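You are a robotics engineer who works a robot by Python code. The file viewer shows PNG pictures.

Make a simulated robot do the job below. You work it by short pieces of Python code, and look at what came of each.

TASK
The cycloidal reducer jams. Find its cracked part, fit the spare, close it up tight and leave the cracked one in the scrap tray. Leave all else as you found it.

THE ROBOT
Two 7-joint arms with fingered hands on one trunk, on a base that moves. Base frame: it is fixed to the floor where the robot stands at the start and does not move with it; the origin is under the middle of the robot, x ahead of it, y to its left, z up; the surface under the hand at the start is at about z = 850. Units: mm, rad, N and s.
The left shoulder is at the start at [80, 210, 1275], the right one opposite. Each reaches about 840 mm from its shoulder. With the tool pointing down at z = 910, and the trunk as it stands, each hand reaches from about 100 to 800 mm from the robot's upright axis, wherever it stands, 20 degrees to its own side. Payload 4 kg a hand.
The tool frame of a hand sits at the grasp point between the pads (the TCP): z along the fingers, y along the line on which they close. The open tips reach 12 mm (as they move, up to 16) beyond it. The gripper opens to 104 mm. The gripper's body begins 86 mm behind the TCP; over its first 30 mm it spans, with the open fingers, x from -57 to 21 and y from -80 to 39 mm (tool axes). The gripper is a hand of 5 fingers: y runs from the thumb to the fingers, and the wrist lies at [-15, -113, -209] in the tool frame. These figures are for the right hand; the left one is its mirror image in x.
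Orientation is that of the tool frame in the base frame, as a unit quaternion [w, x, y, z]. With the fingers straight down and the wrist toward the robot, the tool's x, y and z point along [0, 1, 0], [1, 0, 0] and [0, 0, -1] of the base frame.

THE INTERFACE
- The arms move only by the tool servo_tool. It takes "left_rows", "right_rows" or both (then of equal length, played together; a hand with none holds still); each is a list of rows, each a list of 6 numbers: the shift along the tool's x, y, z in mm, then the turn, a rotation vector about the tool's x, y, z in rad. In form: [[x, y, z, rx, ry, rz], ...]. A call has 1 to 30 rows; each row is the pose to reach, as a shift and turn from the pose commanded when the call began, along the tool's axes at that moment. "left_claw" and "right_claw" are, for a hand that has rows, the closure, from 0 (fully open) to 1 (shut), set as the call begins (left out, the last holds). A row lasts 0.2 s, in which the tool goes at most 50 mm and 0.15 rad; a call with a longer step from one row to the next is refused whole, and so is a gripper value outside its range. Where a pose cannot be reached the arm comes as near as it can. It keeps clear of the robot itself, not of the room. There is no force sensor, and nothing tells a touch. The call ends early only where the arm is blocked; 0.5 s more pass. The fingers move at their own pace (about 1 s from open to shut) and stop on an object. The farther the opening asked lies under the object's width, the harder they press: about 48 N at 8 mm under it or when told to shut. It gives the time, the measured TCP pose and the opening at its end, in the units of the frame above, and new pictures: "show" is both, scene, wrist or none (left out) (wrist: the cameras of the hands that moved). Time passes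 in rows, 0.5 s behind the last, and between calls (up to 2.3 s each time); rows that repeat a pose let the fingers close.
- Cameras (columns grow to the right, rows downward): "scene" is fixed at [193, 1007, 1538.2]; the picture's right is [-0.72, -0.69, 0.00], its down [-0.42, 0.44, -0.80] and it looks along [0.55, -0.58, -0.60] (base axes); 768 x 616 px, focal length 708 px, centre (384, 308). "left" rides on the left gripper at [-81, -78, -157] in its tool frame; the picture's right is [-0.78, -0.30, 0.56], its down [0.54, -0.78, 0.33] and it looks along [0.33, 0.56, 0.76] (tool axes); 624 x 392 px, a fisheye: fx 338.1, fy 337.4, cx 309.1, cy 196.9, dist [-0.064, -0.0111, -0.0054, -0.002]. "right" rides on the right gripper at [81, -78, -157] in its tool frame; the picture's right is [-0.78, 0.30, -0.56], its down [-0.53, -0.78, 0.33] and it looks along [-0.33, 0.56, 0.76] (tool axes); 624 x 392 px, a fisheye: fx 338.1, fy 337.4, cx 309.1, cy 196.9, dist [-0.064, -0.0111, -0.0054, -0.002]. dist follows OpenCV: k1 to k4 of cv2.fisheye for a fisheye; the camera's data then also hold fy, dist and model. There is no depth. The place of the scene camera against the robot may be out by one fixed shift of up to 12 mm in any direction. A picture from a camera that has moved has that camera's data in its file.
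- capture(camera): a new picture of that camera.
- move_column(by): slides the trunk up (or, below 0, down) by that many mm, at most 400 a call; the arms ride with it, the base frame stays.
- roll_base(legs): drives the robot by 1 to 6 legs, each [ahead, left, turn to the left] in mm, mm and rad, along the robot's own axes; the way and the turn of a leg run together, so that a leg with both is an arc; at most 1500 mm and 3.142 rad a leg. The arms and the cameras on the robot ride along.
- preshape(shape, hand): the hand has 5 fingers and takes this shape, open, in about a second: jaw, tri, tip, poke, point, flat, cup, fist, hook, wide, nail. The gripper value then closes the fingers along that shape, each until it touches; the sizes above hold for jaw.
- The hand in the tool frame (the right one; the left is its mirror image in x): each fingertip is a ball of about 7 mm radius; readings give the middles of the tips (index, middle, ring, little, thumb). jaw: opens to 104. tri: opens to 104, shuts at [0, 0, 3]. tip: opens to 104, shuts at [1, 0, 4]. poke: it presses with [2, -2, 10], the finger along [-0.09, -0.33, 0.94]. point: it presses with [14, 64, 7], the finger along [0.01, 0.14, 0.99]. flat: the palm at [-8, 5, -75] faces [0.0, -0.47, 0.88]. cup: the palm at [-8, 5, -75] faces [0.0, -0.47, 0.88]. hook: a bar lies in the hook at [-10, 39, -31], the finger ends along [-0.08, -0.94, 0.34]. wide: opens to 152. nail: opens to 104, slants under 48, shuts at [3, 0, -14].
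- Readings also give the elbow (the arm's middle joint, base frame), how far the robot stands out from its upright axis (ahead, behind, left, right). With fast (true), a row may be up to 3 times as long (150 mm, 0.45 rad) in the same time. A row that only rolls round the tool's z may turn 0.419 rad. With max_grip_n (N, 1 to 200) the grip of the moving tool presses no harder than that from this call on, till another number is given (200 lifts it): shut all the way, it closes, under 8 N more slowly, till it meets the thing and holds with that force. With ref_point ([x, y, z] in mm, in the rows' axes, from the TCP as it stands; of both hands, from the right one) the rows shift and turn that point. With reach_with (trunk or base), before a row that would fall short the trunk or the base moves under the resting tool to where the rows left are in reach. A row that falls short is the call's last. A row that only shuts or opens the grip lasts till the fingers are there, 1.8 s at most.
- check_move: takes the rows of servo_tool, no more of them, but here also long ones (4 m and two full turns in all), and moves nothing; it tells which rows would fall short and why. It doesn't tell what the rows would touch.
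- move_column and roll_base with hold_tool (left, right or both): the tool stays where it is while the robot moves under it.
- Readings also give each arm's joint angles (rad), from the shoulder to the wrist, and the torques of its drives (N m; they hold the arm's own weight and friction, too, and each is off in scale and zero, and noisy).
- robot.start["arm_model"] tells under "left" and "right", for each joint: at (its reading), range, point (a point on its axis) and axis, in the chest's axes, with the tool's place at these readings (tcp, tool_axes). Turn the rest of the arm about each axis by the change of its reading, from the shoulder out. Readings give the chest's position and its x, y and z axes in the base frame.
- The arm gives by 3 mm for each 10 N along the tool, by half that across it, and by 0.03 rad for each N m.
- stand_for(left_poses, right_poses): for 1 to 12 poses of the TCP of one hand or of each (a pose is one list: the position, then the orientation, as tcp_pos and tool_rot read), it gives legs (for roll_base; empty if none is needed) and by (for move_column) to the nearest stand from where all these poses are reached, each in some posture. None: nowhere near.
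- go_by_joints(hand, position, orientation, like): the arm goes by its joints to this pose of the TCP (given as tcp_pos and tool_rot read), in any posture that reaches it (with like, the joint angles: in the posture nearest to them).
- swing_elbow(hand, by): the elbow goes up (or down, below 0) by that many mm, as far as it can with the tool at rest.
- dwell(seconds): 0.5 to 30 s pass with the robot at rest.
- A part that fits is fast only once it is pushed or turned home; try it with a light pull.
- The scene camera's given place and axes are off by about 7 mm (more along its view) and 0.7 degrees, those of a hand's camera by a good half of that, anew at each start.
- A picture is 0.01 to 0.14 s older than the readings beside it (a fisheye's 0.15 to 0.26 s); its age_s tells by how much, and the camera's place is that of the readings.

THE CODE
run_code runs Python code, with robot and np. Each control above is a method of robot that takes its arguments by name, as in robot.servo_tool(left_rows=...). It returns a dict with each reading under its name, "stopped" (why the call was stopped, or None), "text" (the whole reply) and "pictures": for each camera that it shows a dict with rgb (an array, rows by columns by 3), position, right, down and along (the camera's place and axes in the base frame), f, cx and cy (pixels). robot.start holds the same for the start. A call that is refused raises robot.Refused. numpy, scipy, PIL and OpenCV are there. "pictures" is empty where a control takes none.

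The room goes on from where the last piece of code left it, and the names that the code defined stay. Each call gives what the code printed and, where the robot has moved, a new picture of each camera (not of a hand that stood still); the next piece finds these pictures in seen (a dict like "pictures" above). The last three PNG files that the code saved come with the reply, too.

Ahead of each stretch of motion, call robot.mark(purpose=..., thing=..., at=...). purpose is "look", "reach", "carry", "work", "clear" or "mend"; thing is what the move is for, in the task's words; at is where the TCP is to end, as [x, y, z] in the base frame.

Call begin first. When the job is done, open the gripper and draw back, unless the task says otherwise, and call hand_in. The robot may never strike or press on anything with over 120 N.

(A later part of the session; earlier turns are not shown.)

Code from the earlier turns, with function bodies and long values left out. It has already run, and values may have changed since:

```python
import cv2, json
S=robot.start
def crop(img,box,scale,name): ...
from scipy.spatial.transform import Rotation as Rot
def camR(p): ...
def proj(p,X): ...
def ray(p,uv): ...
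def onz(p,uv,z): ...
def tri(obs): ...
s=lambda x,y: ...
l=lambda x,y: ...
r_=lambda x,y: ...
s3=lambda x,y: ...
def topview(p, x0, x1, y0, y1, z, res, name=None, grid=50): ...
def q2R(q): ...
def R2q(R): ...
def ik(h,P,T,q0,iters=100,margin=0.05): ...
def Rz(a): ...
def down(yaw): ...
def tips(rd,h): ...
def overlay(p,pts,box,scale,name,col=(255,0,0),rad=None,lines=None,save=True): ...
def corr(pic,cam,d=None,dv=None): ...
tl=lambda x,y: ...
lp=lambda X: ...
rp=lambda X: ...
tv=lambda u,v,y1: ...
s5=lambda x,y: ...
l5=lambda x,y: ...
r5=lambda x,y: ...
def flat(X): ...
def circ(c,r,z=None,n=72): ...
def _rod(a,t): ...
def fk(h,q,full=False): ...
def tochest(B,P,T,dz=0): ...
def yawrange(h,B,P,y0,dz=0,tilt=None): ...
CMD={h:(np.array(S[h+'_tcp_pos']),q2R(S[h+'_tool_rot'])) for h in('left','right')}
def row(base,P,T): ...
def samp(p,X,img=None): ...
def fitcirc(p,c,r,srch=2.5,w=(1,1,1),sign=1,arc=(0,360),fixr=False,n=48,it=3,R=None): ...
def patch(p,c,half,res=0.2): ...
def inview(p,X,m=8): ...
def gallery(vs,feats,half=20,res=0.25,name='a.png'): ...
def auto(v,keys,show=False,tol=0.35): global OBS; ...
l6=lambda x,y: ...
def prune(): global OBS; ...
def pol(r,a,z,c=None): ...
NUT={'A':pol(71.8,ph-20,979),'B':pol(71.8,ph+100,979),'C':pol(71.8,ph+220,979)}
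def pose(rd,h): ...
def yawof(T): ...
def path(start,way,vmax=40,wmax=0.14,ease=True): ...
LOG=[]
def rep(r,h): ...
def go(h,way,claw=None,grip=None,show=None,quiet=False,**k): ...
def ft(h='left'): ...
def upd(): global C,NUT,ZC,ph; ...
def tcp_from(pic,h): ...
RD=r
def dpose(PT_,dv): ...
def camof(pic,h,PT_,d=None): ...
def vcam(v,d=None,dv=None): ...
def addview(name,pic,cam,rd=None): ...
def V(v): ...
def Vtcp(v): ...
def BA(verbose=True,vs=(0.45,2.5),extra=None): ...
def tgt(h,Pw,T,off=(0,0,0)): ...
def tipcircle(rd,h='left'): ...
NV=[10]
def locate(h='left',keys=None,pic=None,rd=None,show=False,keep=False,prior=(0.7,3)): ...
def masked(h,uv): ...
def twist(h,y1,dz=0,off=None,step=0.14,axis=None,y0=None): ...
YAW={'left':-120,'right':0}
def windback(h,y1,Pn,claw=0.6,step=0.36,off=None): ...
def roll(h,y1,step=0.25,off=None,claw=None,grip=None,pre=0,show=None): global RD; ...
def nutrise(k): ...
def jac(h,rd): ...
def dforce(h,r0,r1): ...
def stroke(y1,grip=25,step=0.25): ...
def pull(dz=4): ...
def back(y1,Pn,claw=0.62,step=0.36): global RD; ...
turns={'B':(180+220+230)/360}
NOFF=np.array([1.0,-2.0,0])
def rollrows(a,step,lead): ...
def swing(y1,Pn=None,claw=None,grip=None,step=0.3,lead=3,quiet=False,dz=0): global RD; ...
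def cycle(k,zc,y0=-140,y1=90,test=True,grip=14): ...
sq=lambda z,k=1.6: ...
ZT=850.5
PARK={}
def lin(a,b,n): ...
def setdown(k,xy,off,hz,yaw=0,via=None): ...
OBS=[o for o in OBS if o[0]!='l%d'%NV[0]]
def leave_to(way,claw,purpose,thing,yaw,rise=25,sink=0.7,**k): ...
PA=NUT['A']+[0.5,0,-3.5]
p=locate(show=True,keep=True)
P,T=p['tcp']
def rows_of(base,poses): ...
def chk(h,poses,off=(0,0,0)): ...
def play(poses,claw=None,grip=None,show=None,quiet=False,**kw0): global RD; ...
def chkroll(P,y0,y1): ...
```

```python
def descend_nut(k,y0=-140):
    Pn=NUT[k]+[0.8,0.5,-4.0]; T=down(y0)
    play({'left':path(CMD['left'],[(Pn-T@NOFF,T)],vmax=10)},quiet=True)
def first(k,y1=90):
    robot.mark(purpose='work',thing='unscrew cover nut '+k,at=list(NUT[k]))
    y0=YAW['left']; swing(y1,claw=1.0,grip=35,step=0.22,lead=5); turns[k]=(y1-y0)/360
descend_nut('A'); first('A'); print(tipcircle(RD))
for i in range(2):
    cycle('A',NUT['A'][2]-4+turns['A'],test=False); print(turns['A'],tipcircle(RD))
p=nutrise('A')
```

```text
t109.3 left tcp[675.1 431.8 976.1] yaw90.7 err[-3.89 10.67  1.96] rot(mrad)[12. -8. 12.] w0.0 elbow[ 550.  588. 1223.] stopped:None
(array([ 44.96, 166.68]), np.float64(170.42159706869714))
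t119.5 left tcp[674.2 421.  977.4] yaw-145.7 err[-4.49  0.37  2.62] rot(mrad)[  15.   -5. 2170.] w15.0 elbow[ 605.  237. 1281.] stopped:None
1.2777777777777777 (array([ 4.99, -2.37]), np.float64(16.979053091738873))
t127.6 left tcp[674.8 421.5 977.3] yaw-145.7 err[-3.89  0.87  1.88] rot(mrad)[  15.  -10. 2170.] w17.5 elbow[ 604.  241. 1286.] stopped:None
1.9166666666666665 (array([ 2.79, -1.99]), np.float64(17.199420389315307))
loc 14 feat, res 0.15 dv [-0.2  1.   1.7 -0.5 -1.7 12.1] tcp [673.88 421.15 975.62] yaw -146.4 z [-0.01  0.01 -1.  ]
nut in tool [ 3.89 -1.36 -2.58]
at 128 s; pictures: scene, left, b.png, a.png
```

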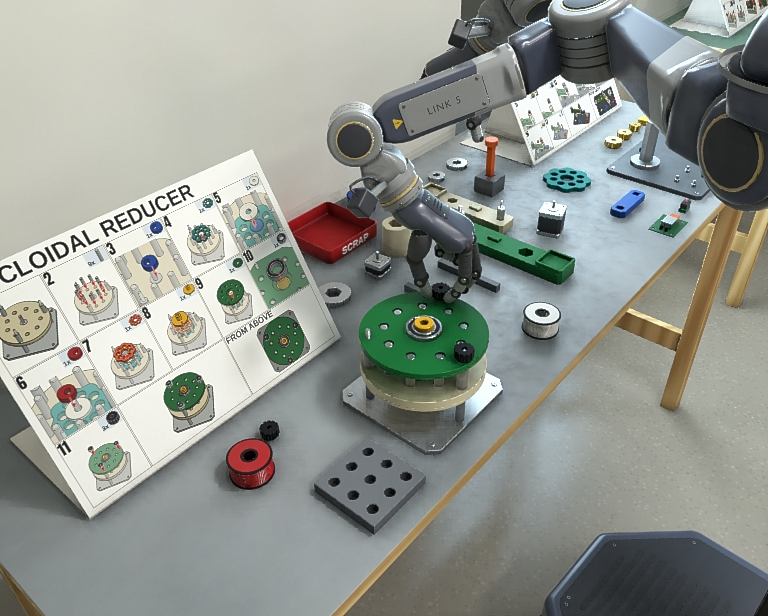

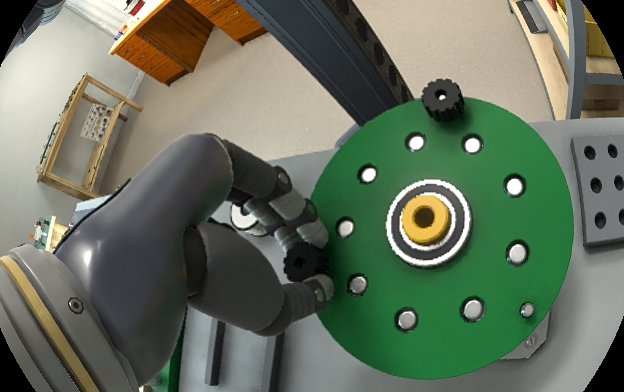

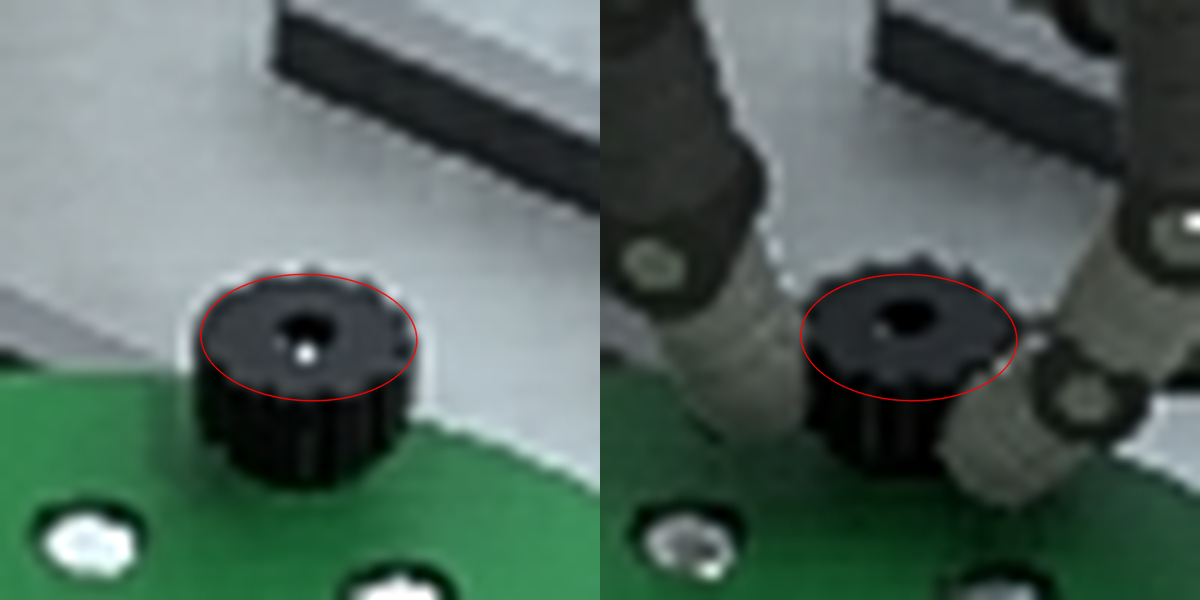

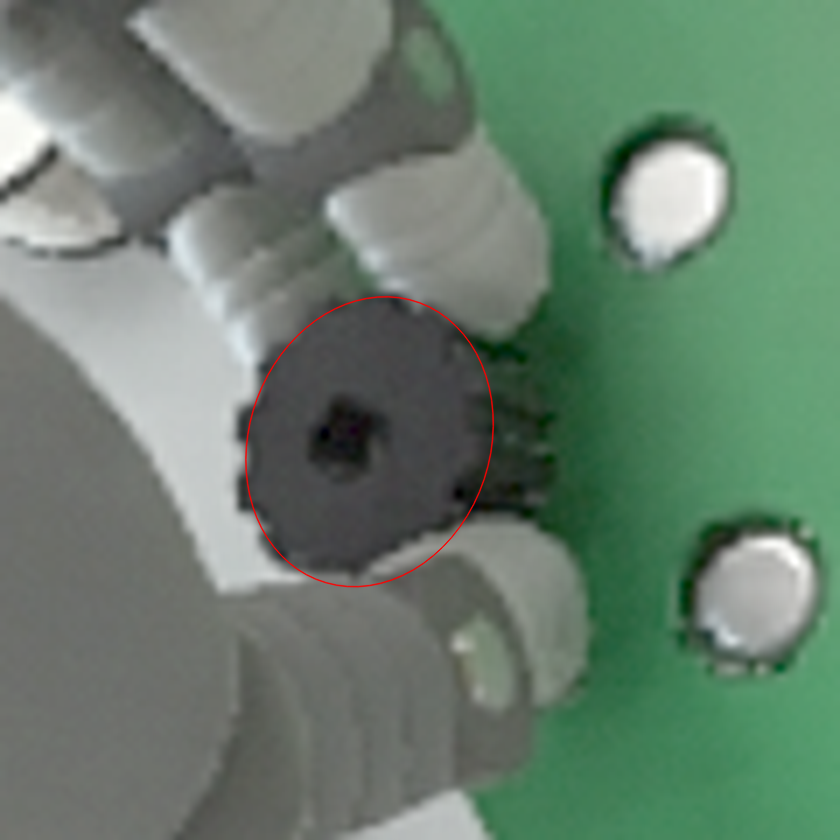

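```python
for h,c,r in LOG[-6:]:
    print(r['t'],r['stopped'],[l for l in r['text'].split('\n') if l and not l.split(':')[0] in r],[k for k in r if k not in S])
    P,T=pose(r,'left'); print('   ',P,round(yawof(T),1),r['left_width'],r['left_joint angles'],r['left_elbow'],r['left_fingertips'][0],r['left_fingertips'][1],r['left_fingertips'][4],r['chest position'],r['right_tcp_pos'])
print(LOG[-4][2]['text'])
```

```text
103.8 None [] ["left joints allow a turn about the tool's z of"]
    [674.5 415.7 975.5] -140.2 37.7 [0.899, 1.408, -1.681, 1.33, 2.023, -1.703, -2.0] [508.2, 622.4, 1227.0] [-9.3, 26.3, 3.7] [9.0, 26.1, 4.4] [0.3, -27.9, 2.8] [264.2, 170.3, 1272.5] [842.6, 216.2, 1099.2]
109.3 None [] ["left joints allow a turn about the tool's z of"]
    [675.1 431.8 976.1] 90.7 0.0 [0.709, 1.391, -1.77, 1.815, 1.058, -2.025, 2.677] [549.9, 587.8, 1223.2] [-7.1, 4.4, 4.1] [8.5, 0.2, 2.2] [-14.6, 7.0, -4.8] [261.8, 174.3, 1273.7] [842.3, 218.0, 1098.2]
111.4 None [] ['left hand out of reach, approached as far as the arm can', "left joints allow a turn about the tool's z of"]
    [678.3 416.7 977.9] -15.9 38.3 [1.251, 1.784, -2.119, 2.119, 0.778, -0.527, 1.08] [413.1, 661.2, 1346.8] [-8.3, 25.9, 3.8] [8.6, 25.9, 3.8] [0.2, -28.2, 2.7] [263.2, 170.8, 1274.3] [843.0, 215.3, 1096.5]
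119.5 None [] ["left joints allow a turn about the tool's z of"]
    [674.2 421.  977.4] -145.7 15.0 [-0.433, 1.555, 1.881, 1.311, -1.819, -1.885, 2.871] [605.0, 237.0, 1280.9] [-7.8, 8.8, 2.9] [8.7, 14.2, 3.8] [2.1, -19.1, 2.6] [263.9, 170.4, 1277.8] [843.3, 217.3, 1096.4]
123.4 None [] ["left joints allow a turn about the tool's z of"]
    [677.1 416.8 976.7] -15.7 39.6 [-0.836, 1.023, 1.689, 2.121, -0.386, -1.698, -1.44] [498.8, 177.5, 1121.1] [-7.4, 26.3, 3.1] [9.4, 26.4, 3.8] [0.3, -27.9, 3.6] [263.5, 169.7, 1275.3] [842.7, 215.4, 1097.4]
127.6 None [] ["left joints allow a turn about the tool's z of"]
    [674.8 421.5 977.3] -145.7 17.5 [-0.426, 1.583, 1.911, 1.314, -1.85, -1.861, 2.878] [604.0, 240.8, 1285.8] [-8.7, 10.8, 3.1] [8.3, 14.3, 4.2] [1.0, -19.1, 3.3] [264.8, 171.2, 1275.1] [844.1, 215.1, 1097.1]
t: 111.4
left_tcp_pos: [678.3, 416.7, 977.9]
left_tool_rot: [0.001, 0.798, 0.602, 0.0]
left_width: 38.3
left_shape: tri
left_fingertips: [[-8.3, 25.9, 3.8], [8.6, 25.9, 3.8], [25.5, -6.6, -55.0], [36.2, -7.3, -61.7], [0.2, -28.2, 2.7]]
left_joint angles: [1.251, 1.784, -2.119, 2.119, 0.778, -0.527, 1.08]
left_joint torques: [0.25, 13.02, 3.06, 0.77, -0.47, 0.5, 0.1]
left_elbow: [413.1, 661.2, 1346.8]
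left hand out of reach, approached as far as the arm can: row 8 (row 8: the arm would meet the robot's body; short by 0.0 mm and 0.175 rad)
right_tcp_pos: [843.0, 215.3, 1096.5]
right_tool_rot: [-0.001, 0.708, 0.707, -0.001]
right_width: 103.5
right_shape: jaw
right_fingertips: [[5.6, 58.7, 2.3], [-11.2, 58.3, 3.8], [-28.1, 58.8, -0.3], [-43.1, 56.6, -19.7], [0.1, -57.9, 2.1]]
right_joint angles: [0.066, 1.855, -1.836, 1.288, 1.286, -1.192, 1.333]
right_joint torques: [0.62, 13.92, 3.83, -1.94, -0.71, -0.04, 0.04]
right_elbow: [624.2, -74.6, 1367.2]
left joints allow a turn about the tool's z of: [0.0, -2.269]
trunk travel left (down, up): [-650.0, 190.0]
robot x, y, heading: [258.1, 170.9, 0.006]
stands out: [660.0, 270.0, 568.0, 315.0]
chest position: [263.2, 170.8, 1274.3]
chest axes: [[1.0, 0.0015, -0.003], [-0.0015, 1.0, -0.0009], [0.003, 0.0009, 1.0]]
at 128 s; pictures: none, as the robot has not moved
```

```python
def notes(r):
    ex=[l for l in r['text'].split('\n') if l and not l.split(':')[0] in S and 'allow a turn' not in l]
    if ex: print('NOTE',ex)
    if r['stopped'] or any('out of reach' in l or 'short' in l for l in ex):
        print(r['text']); raise RuntimeError('short or stopped')
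_servo=robot.servo_tool
def servo(**kw):
    ck={k:v for k,v in kw.items() if k in('left_rows','right_rows','ref_point')}
    t=robot.check_move(**ck)['text']
    if 'fall short' in t: print(t); raise RuntimeError('check failed, nothing moved')
    global RD
    r=_servo(**kw); RD=r; notes(r); return r
def swing(y1,Pn=None,claw=None,grip=None,step=0.3,lead=3,quiet=False):
    h='left'; P,T=CMD[h]; a=np.radians(y1-YAW[h]); off=NOFF
    Pn=P+T@off if Pn is None else np.array(Pn,float)
    sh=T.T@(Pn-(P+T@off)); an=rollrows(a,step,lead)
    rows=[[*map(float,sh*min(1,(i+1)/lead if i else 0.1)),0,0,float(-x)] for i,x in enumerate(an)]
    kw=dict(left_rows=rows,ref_point=[float(x) for x in off])
    if claw is not None: kw['left_claw']=claw
    if grip is not None: kw['max_grip_n']=grip
    r=servo(**kw)
    T2=T@Rot.from_rotvec([0,0,-a]).as_matrix(); CMD[h]=(Pn-T2@off,T2); YAW[h]=y1; LOG.append((h,CMD[h],r))
    if not quiet: rep(r,h)
    return r
def play(poses,claw=None,grip=None,show=None,quiet=False,**kw0):
    n=max(len(v) for v in poses.values()); poses={h:v+[v[-1]]*(n-len(v)) for h,v in poses.items()}
    for i0 in range(0,n,30):
        kw=dict(kw0)
        for h,v in poses.items():
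            kw[h+'_rows']=rows_of(CMD[h],v[i0:i0+30])
            if claw is not None and i0==0:
                c=claw.get(h) if isinstance(claw,dict) else claw
                if c is not None: kw[h+'_claw']=float(c)
        if grip is not None and i0==0: kw['max_grip_n']=grip
        if show and i0+30>=n: kw['show']=show
        r=servo(**kw)
        for h,v in poses.items():
            p=v[min(i0+30,n)-1]; CMD[h]=(np.array(p[0],float),p[1]); LOG.append((h,CMD[h],r))
    if not quiet:
        for h in poses: rep(r,h)
    return r
robot.mark(purpose='mend',thing='left arm posture at cover nut A',at=list(NUT['A']))
r=servo(left_rows=[[0,0,0,0,0,0]],left_claw=0.55); print(pose(r,'left')[0],yawof(pose(r,'left')[1]),r['left_width'])
r=robot.move_column(by=100,hold_tool='left'); RD=r; print(r['text'])
```

```text
[674.4 417.6 975.7] -145.7947996127212 46.9
t: 132.1
left_tcp_pos: [673.9, 417.6, 974.7]
left_tool_rot: [-0.001, 0.884, -0.467, -0.002]
left_width: 46.6
left_shape: tri
left_fingertips: [[-8.1, 30.0, 4.2], [8.1, 31.4, 3.8], [25.1, -7.0, -56.3], [35.5, -7.8, -61.7], [0.2, -30.4, 3.0]]
left_joint angles: [-0.361, 1.381, 2.03, 1.152, -1.721, -1.703, 2.932]
left_joint torques: [-0.53, 19.84, -2.37, 0.89, -0.15, -0.69, -0.02]
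left_elbow: [610.3, 259.8, 1330.9]
right_tcp_pos: [842.0, 214.5, 1197.0]
right_tool_rot: [-0.001, 0.708, 0.707, -0.001]
right_width: 103.5
right_shape: jaw
right_fingertips: [[5.6, 58.7, 2.3], [-11.2, 58.3, 3.8], [-28.1, 58.8, -0.3], [-43.1, 56.6, -19.7], [0.1, -57.9, 2.1]]
right_joint angles: [0.066, 1.848, -1.833, 1.293, 1.276, -1.196, 1.34]
right_joint torques: [0.44, 13.88, 4.04, -2.04, -0.7, 0.07, -0.03]
right_elbow: [626.5, -80.2, 1463.1]
trunk travel left (down, up): [-750.0, 90.0]
robot x, y, heading: [258.1, 170.9, 0.006]
stands out: [659.0, 270.0, 357.0, 316.0]
chest position: [264.4, 171.0, 1375.7]
chest axes: [[1.0, 0.0016, -0.0032], [-0.0016, 1.0, -0.0002], [0.0032, 0.0002, 1.0]]
at 132 s; pictures: scene, right, left
```

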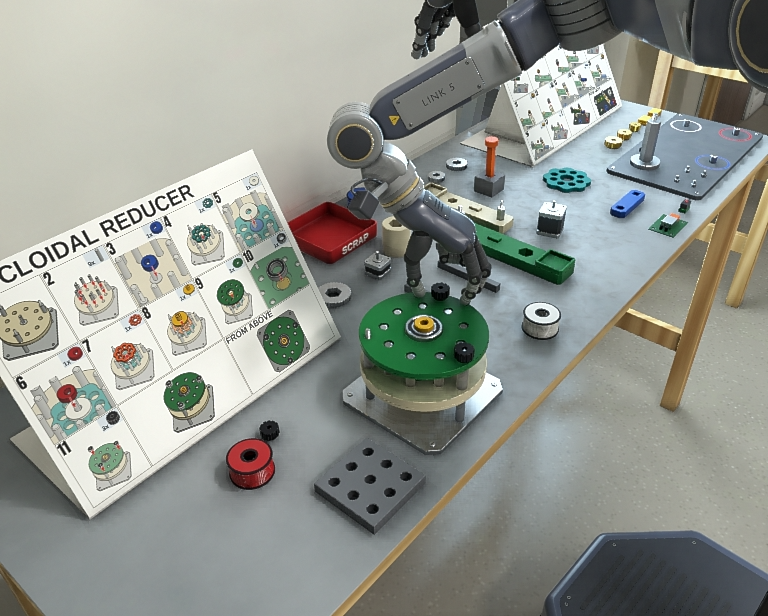

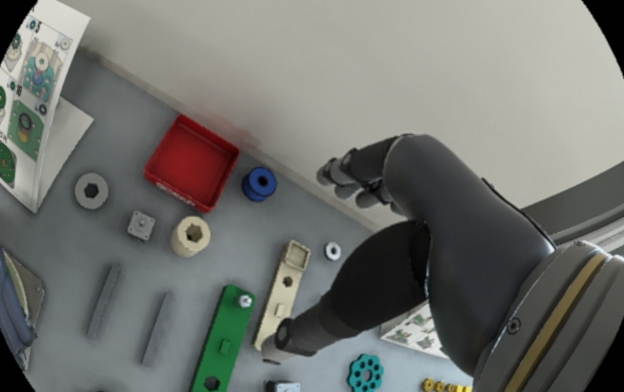

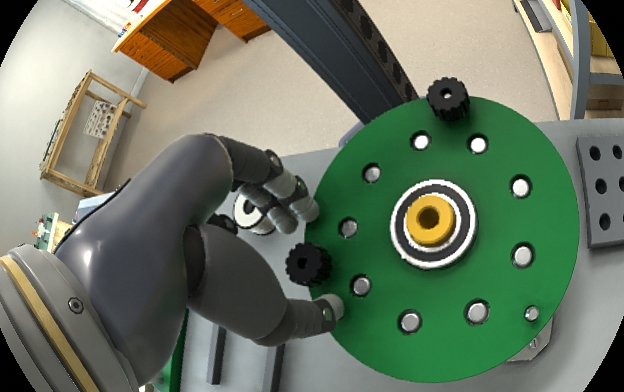

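```python
CMD['left']=(np.array([674.8,417.8,975.0]),down(214.3)); YAW['left']=214.3
CMD['right']=(CMD['right'][0]+[-0.3,-0.8,100.2],CMD['right'][1])
swing(-140,np.r_[NUT['A'][:2]+[0.5,0],NUT['A'][2]-2],step=0.3,lead=1); ft(); print(RD["left joints allow a turn about the tool's z of"] if "left joints allow a turn about the tool's z of" in RD else '')
print(chkroll(NUT['A']-[0,0,2],-140,85))
```

```text
t138.1 left tcp[674.8 418.4 977.1] yaw-140.3 err[-0.72  0.29  0.96] rot(mrad)[ 2. -1. -5.] w46.3 elbow[ 476.  541. 1160.] stopped:None
[[-8.1, 30.0, 4.2], [8.1, 31.4, 3.8], [25.1, -7.0, -56.3], [35.5, -7.8, -61.7], [0.2, -30.4, 3.0]] q [0.784, 0.805, -1.084, 1.173, 1.215, -2.007, -2.152] tau [-0.17, 15.42, 2.07, 4.1, 0.81, -0.29, -0.04]
[1.396, -3.84]
every row is in reach
at 138 s; pictures: scene, left
```

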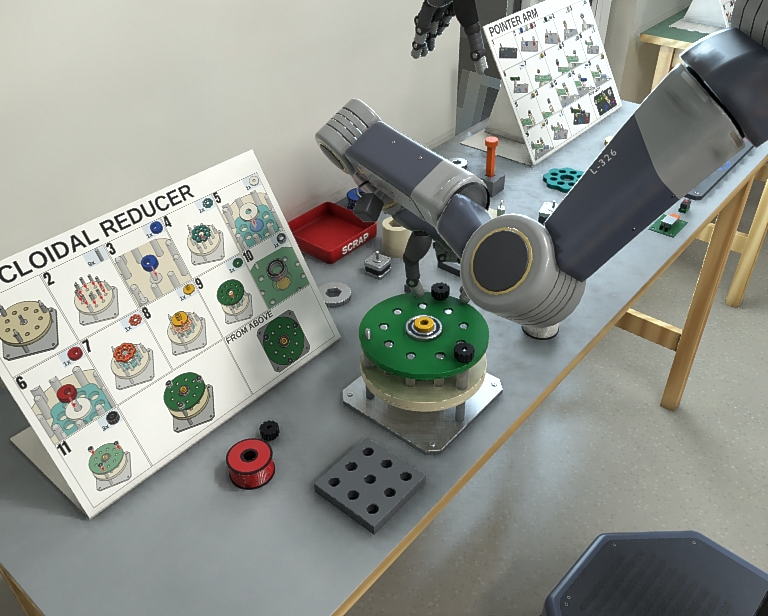

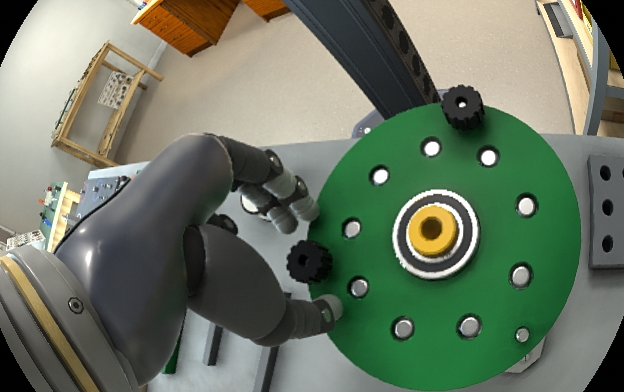

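```python
robot.mark(purpose='work',thing='unscrew cover nut A',at=list(NUT['A']))
NOFF=np.array([0.3,-2.0,0])
swing(75,claw=1.0,grip=14,lead=4); turns['A']+=215/360; print(tipcircle(RD)); ft()
for i in range(2):
    cycle('A',NUT['A'][2]-4+turns['A'],y1=75,test=False); print(turns['A'],tipcircle(RD)); ft()
p=nutrise('A')
```

```text
t142.1 left tcp[679.8 419.5 977.6] yaw75.1 err[ 1.75 -1.52  1.46] rot(mrad)[ 3. -8.  1.] w15.7 elbow[ 357.  211. 1126.] stopped:None
(array([ 2.4 , -1.69]), np.float64(17.135695202864476))
[[-9.0, 11.1, 3.9], [8.0, 14.5, 4.6], [25.4, -6.2, -65.3], [37.1, -5.0, -70.9], [-0.4, -18.6, 1.6]] q [1.773, -0.586, -1.566, 1.761, -1.136, -1.36, 1.016] tau [1.05, -6.66, -1.2, 6.08, -2.0, -0.28, -0.11]
t149.4 left tcp[679.1 421.1 977.7] yaw75.3 err[0.6  0.62 1.05] rot(mrad)[ 4. -1.  5.] w16.2 elbow[ 382.  452. 1088.] stopped:None
3.111111111111111 (array([ 1.8 , -2.47]), np.float64(16.764367277212635))
[[-8.7, 10.6, 3.5], [8.5, 12.9, 3.8], [25.7, -4.3, -66.6], [36.6, -6.7, -69.9], [-0.3, -19.1, 3.0]] q [0.798, 0.302, -1.222, 1.756, -0.386, -1.93, 1.585] tau [0.74, 6.48, 1.25, 4.12, -0.64, -1.43, -0.25]
t157.3 left tcp[679.5 420.5 978.1] yaw75.4 err[1.   0.02 0.85] rot(mrad)[  5. -11.   7.] w14.9 elbow[ 384.  453. 1088.] stopped:None
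3.7083333333333335 (array([ 0.63, -2.99]), np.float64(17.53647334689551))
[[-9.8, 11.1, 3.8], [7.6, 13.1, 4.2], [25.2, -4.7, -64.5], [36.6, -4.5, -70.2], [-1.5, -20.4, 3.0]] q [0.792, 0.298, -1.215, 1.761, -0.396, -1.929, 1.587] tau [-0.39, 6.17, 0.66, 5.23, -0.04, -1.02, -0.19]
loc 4 feat, res 0.1 dv [-0.  -0.1 -0.   0.7  0.3 23.7] tcp [679.48 420.35 978.14] yaw 74.0 z [ 0.01  0.   -1.  ]
nut in tool [ 1.72 -2.29 -0.03]
at 157 s; pictures: scene, left, b.png, a.png
```

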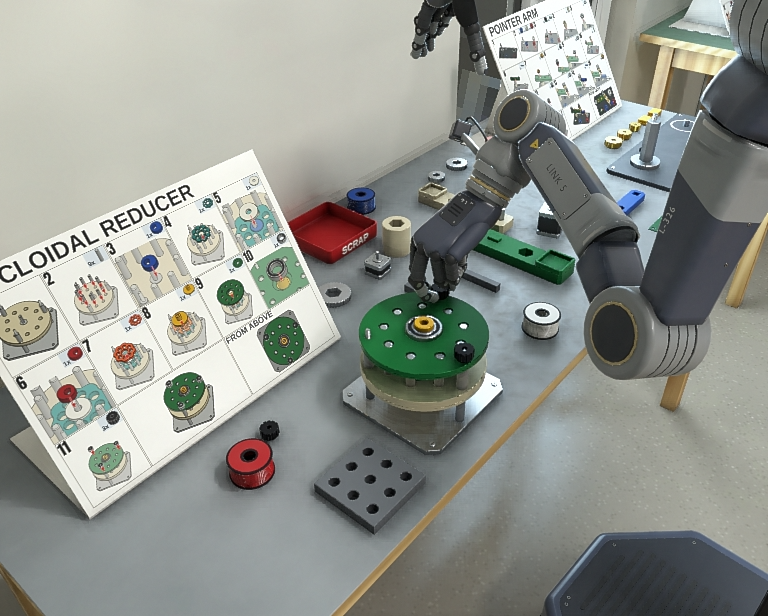

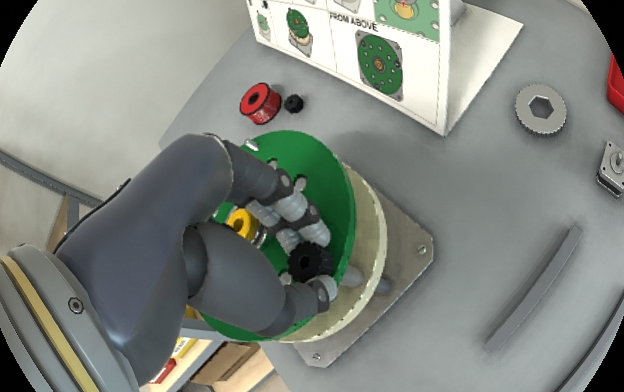

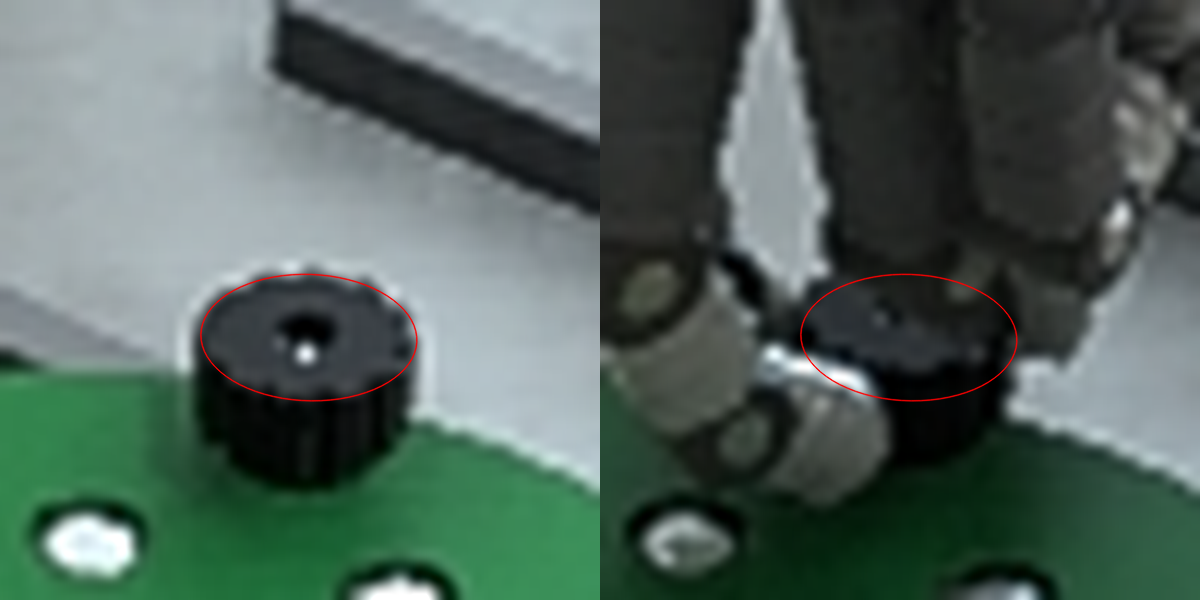

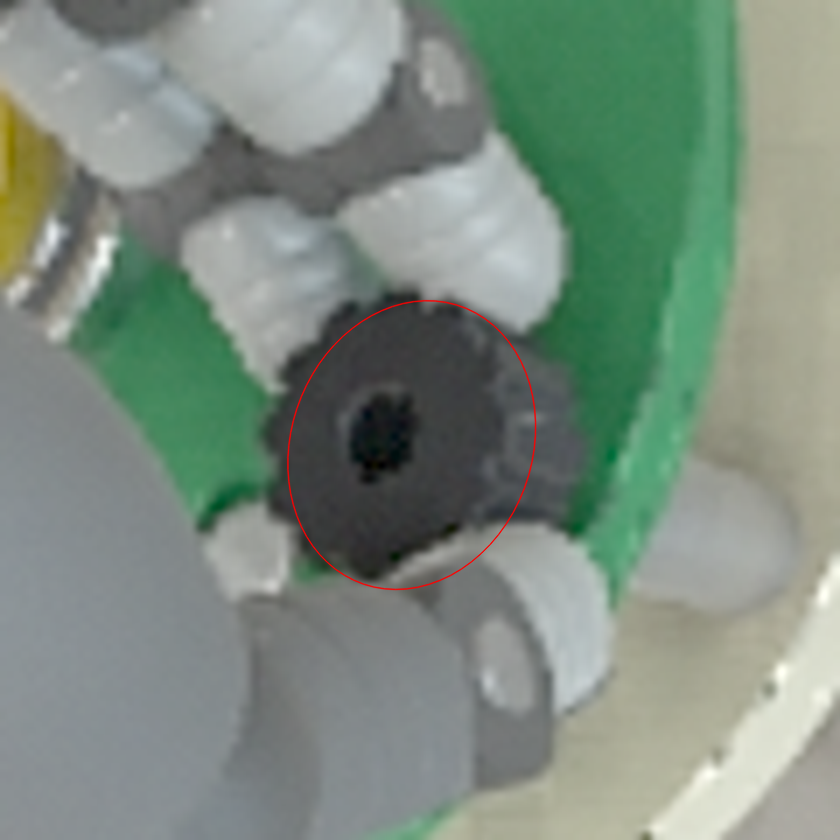

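```python
def dropview(v=None):
    global OBS
    v=v or 'l%d'%NV[0]; OBS=[o for o in OBS if o[0]!=v]
dropview()
d=cycle('A',NUT['A'][2]-4+turns['A'],y1=75,test=True); print(turns['A'],tipcircle(RD))
def shot(h='left',box=(250,200,400,340),sc=7,name='a.png',lines=None,pts=None,gam=0.6,p=None):
    p=p or locate(h,show=True); g=dict(p); g['rgb']=(255*(p['rgb']/255.)**gam).astype(np.uint8)
    overlay(g,pts,box,sc,name,lines=lines); return p
def scn(c,half=50,sc=10,name='b.png',lines=None,pts=None):
    p=corr(robot.capture(camera='scene')['pictures']['scene'],'scene'); u,v=proj(p,c)[0].astype(int)
    overlay(p,pts,(u-half,v-half,u+half,v+half),sc,name,lines=lines); return p
scn(NUT['A'],35,12,lines=[circ(NUT['A'],11.3)]);
```

```text
t164.9 left tcp[677.8 420.9 978.3] yaw75.3 err[-0.7   0.42  0.45] rot(mrad)[-3. -6.  5.] w16.2 elbow[ 383.  450. 1086.] stopped:None
pull 5 moved [ 1.  -1.9  1.4] force [-0.36  0.86 13.02]
4.305555555555555 (array([ 0.75, -2.23]), np.float64(16.776589578541408))
at 166 s; pictures: scene, b.png
```

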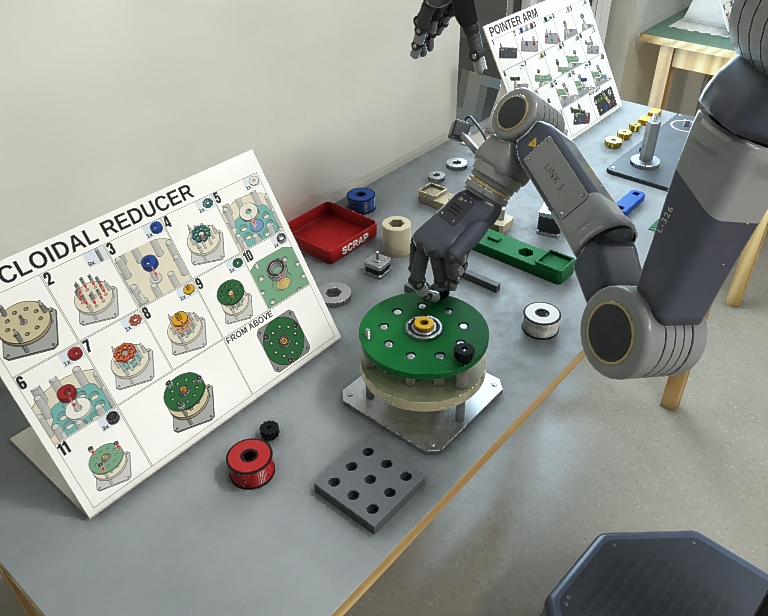

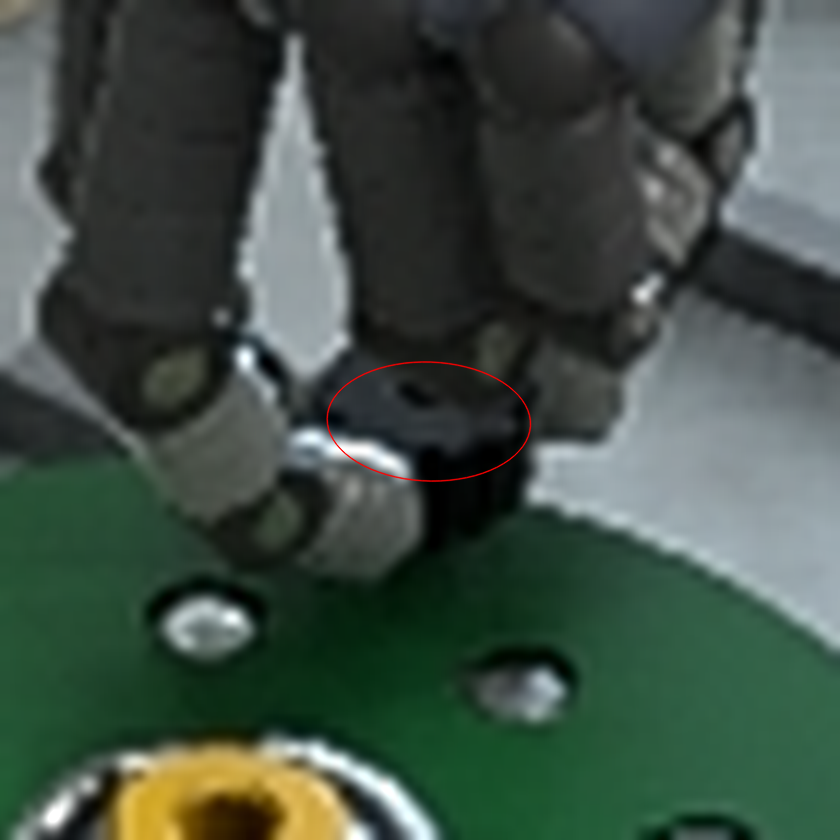

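```python
d=cycle('A',NUT['A'][2]-4+turns['A'],y1=60,test=True); print(turns['A'],tipcircle(RD))
scn(NUT['A'],35,12,lines=[circ(NUT['A'],11.3)]); p=shot()
```

```text
t173.1 left tcp[678.7 420.2 979.1] yaw60.1 err[-0.25 -0.01  0.65] rot(mrad)[4. 1. 2.] w13.4 elbow[ 348.  437. 1078.] stopped:None
pull 5 moved [-0.1  0.3  4.4] force [ 0.13 -0.88  1.63]
4.861111111111111 (array([ 0.66, -2.94]), np.float64(17.54040672476253))
loc 1 feat, res 0.11 dv [-0.1 -0.6  0.3  1.9  1.   2.1] tcp [678.36 419.98 983.18] yaw 60.0 z [-0.  0. -1.]
at 174 s; pictures: scene, left, b.png, a.png
```

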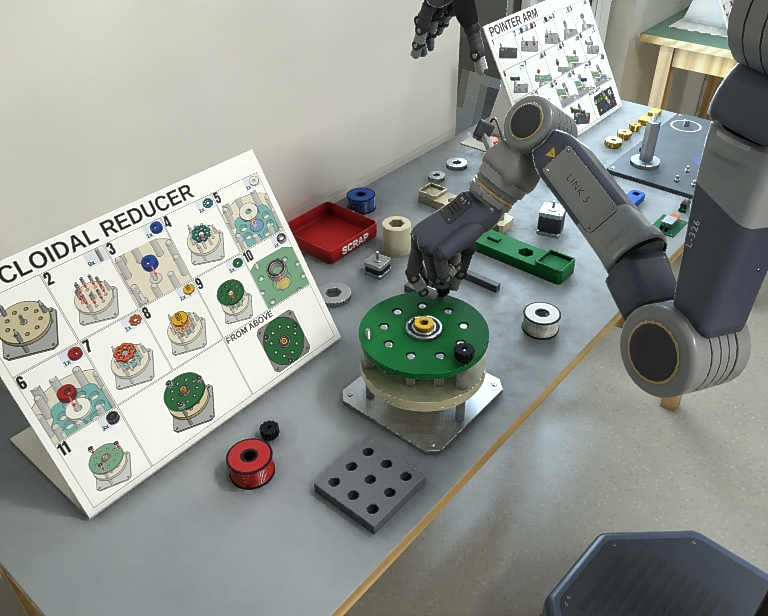

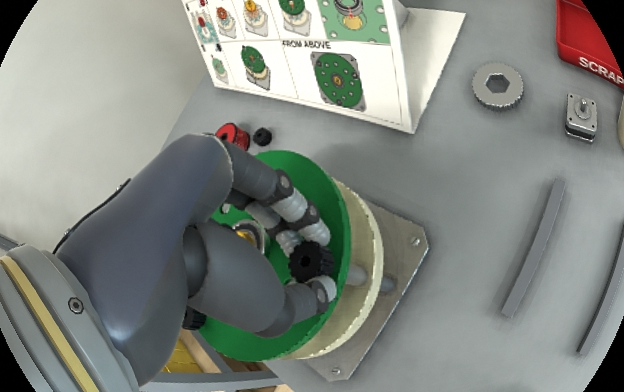

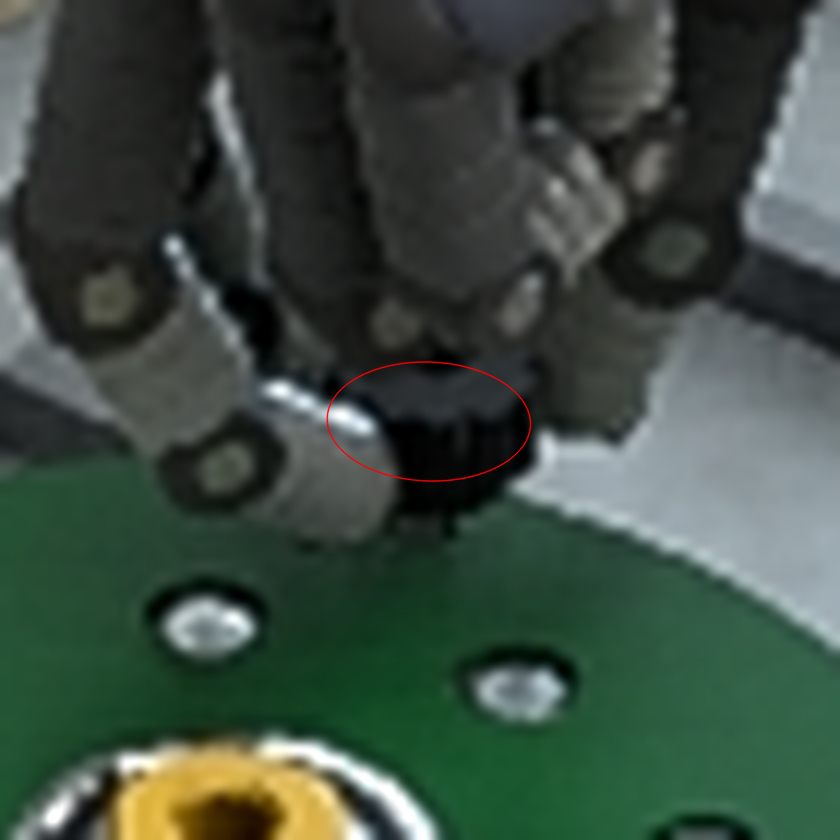

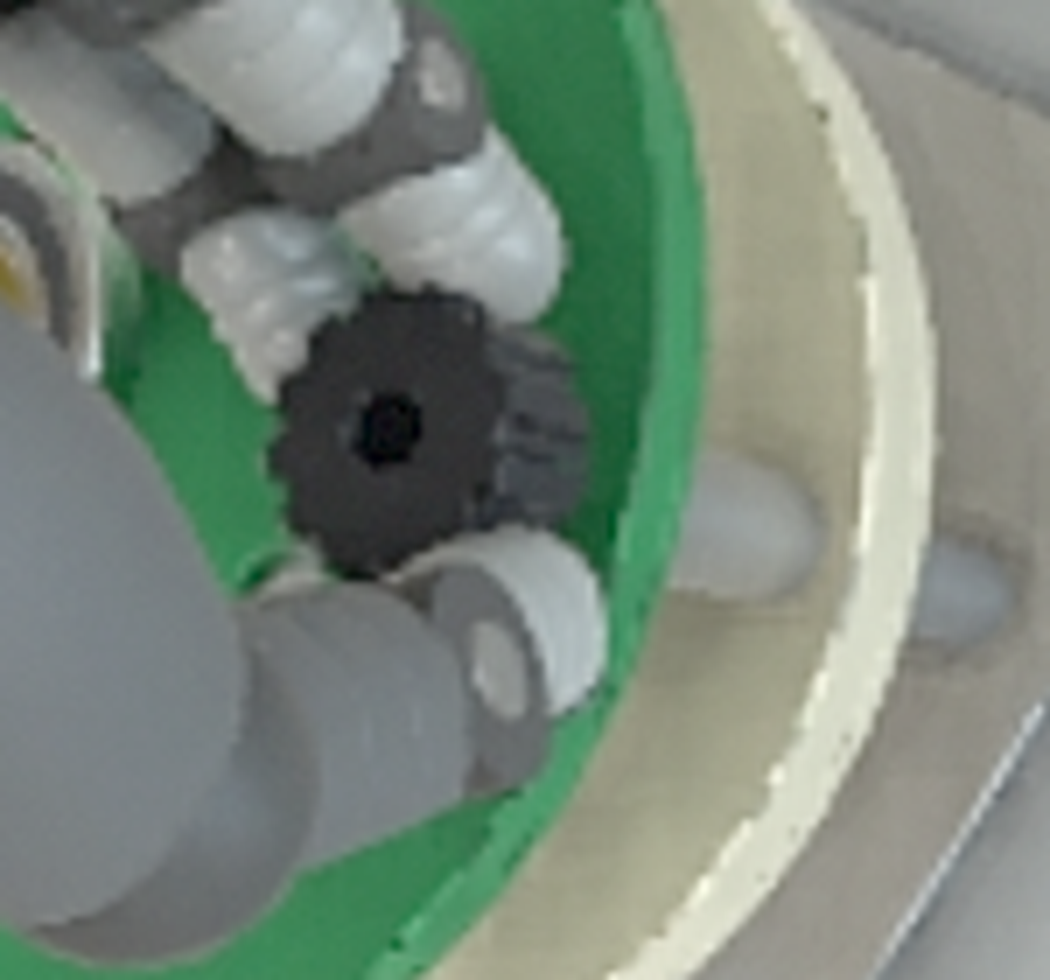

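```python
def nut_in_hand(p,z=-3):
    pt=camof(p,'left',(np.zeros(3),np.eye(3))); im=cv2.GaussianBlur(p['rgb'].astype(np.float32).sum(2),(0,0),1.5)
    sub=im[252:276,294:322]; v,u=np.unravel_index(sub.argmin(),sub.shape)
    return onz(pt,(294+u+0.5,252+v+0.5),z)[0]
c=nut_in_hand(p); print(c)
ps=corr(seen['scene'],'scene'); 
overlay(ps,None,(250,410,290,450),20,'b.png',lines=[circ([742.5,677],11.3,ZT+15.7),circ([742.5,677],11.3,ZT+3.7)])
robot.mark(purpose='carry',thing='cover nut A to the table',at=[745,640,863])
P,T=CMD['left']
def carry(k,xy,off,hz,yaw=0,lift=(2,6,12,20),via=None):
    P,T0=CMD['left']; ps=[(P+[0,0,z],T0) for z in lift]
    T=down(yaw); Pd=np.r_[xy,ZT+hz]-T@np.r_[off[:2],0]
    ym=yaw+0.25*(YAW['left']-yaw); top=ps[-1][0]
    mid=np.r_[top[:2]+(Pd[:2]-top[:2])*0.9,max(top[2]-3,1000)] if via is None else np.array(via,float)
    ps+=path(ps[-1],[(mid,down(ym)),(Pd+[0,0,14],T)],vmax=38)
    ps+=[(Pd+[0,0,z],T) for z in(6,2,0)]
    YAW['left']=yaw; PARK[k]=np.r_[xy,ZT]
    return play({'left':ps})
carry('A',(745,641),c,12.0); ft()
p=shot(lines=[circ(PARK['A'],11.3,ZT+15.5)])
```

```text
[ 1.73 -2.98 -3.  ]
t177.7 left tcp[747.3 638.7 864.1] yaw-0.0 err[-0.68 -0.57  1.6 ] rot(mrad)[-4.  1.  0.] w13.5 elbow[ 351.  557. 1131.] stopped:None
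[[-9.3, 9.8, 3.2], [7.6, 10.5, 3.5], [24.4, -4.0, -66.6], [36.4, -5.9, -69.5], [-0.2, -21.4, 2.8]] q [1.391, 0.646, -1.265, 1.045, 0.969, -0.74, -0.557] tau [-0.45, 13.95, 2.02, 6.07, 0.4, 0.78, 0.11]
loc 2 feat, res 0.02 dv [ 0.4 -1.4  0.6 -1.7  0.5  1.5] tcp [745.87 639.05 863.5 ] yaw -0.1 z [ 0. -0. -1.]
at 178 s; pictures: scene, left, b.png, a.png
```

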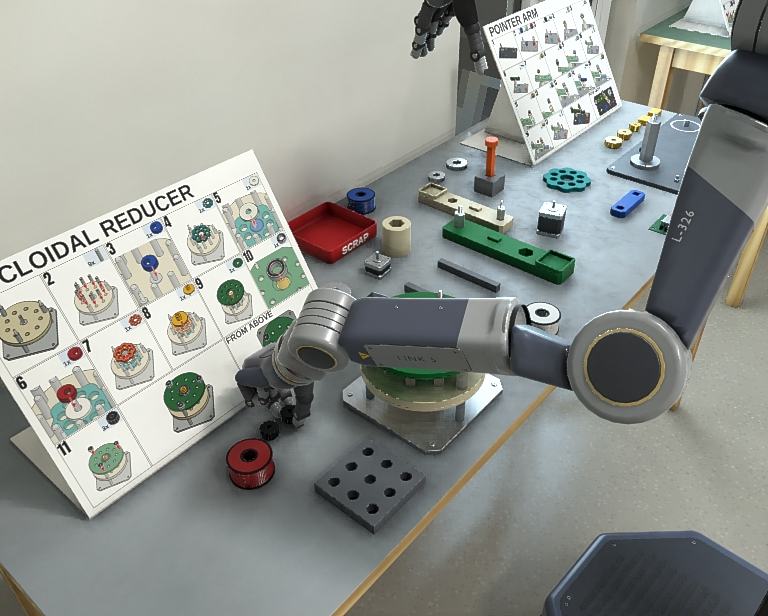

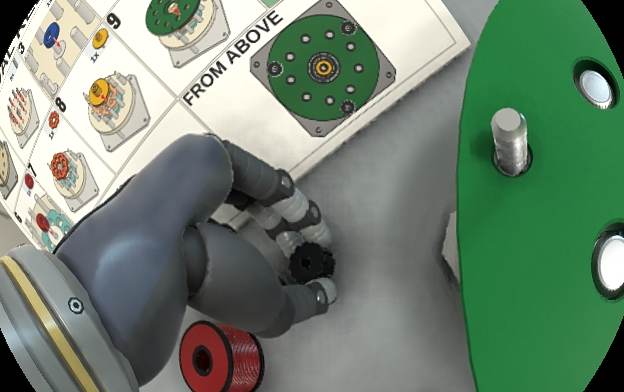

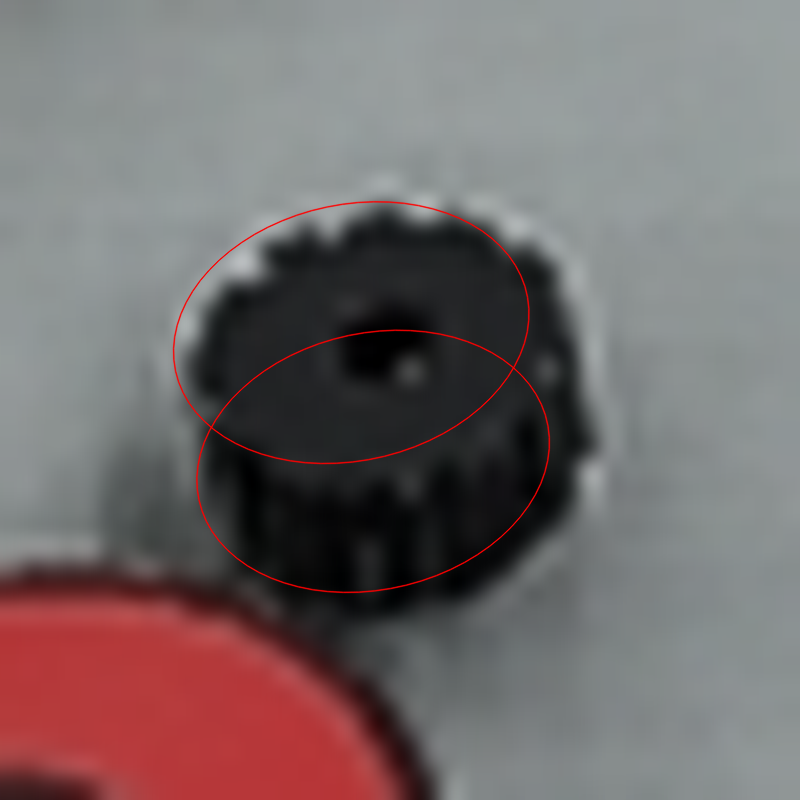

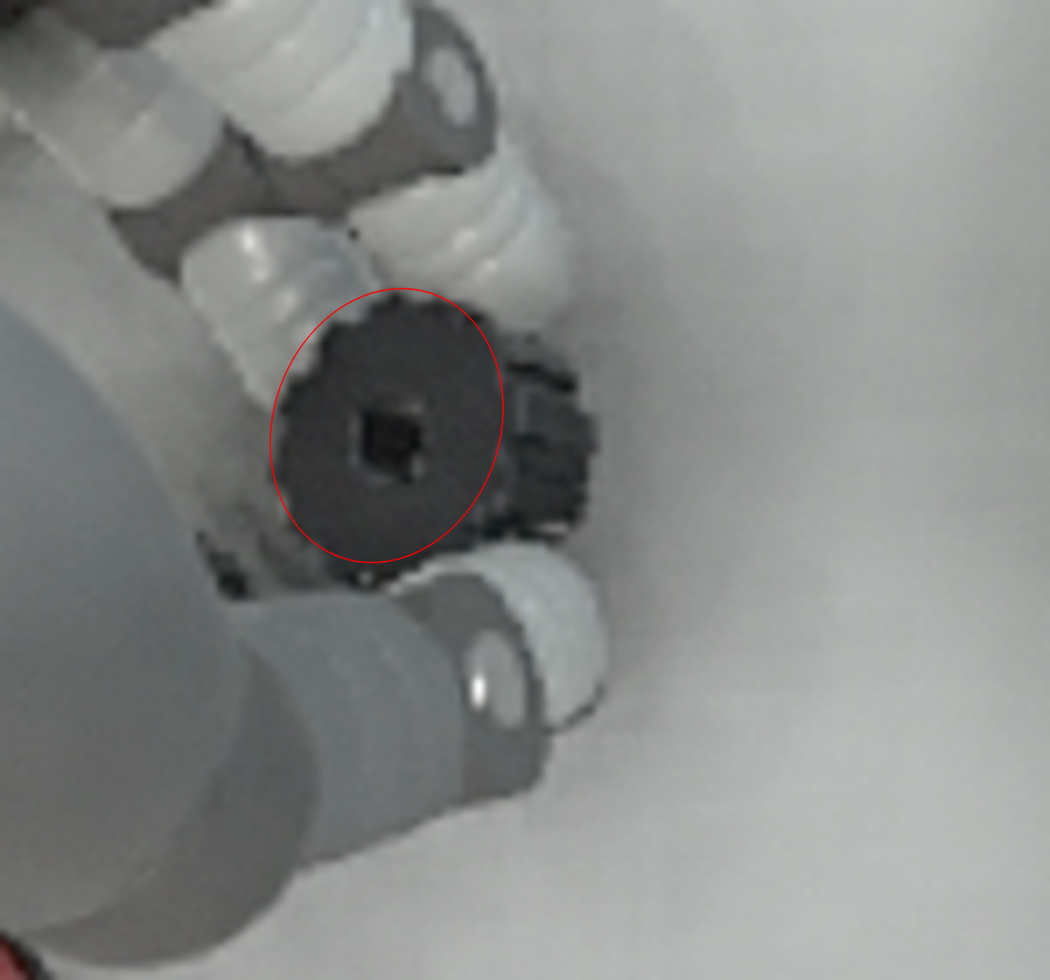

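```python
PC=NUT['C']+[0.5,0,-3.5]
leave_to([(np.array([740,630,1002]),down(-20)),(PC+[15,15,33],down(-125)),(PC+[0,0,20]-down(-140)@NOFF,down(-140))],0.62,'reach',('cover nut A','cover nut C'),-140,sink=1.2); ft()
p=locate(show=True,keep=True); P,T=p['tcp']; print('nut in tool',T.T@(NUT['C']-P))
def chkfine(P,y0,y1):
    ys=list(np.linspace(y0,y1,16))[:-1]+list(np.linspace(y1,y0,13))
    return chk('left',[(P,down(y)) for y in ys])
for y1 in(80,65,50): print(y1,chkfine(NUT['C']-[0,0,3],-140,y1))
```

```text
t183.4 left tcp[574.7 492.2 995. ] yaw-140.0 err[-0.61  1.    0.36] rot(mrad)[-6.  1.  1.] w40.1 elbow[ 387.  650. 1248.] stopped:None
[[-8.8, 27.0, 4.3], [8.0, 27.7, 3.6], [24.5, -7.5, -54.7], [35.9, -7.0, -62.1], [0.3, -27.9, 2.8]] q [1.326, 1.117, -1.731, 1.518, 1.651, -1.775, -2.169] tau [-0.26, 14.14, 2.85, 2.45, 0.96, -0.39, 0.06]
loc 13 feat, res 0.14 dv [ 0.1  0.7 -0.5  1.5  0.2 -0.8] tcp [574.24 491.64 995.52] yaw -139.9 z [ 0.   -0.01 -1.  ]
nut in tool [ 0.93 -2.21 17.38]
80 every row is in reach
65 every row is in reach
50 every row is in reach
at 183 s; pictures: scene, left
```

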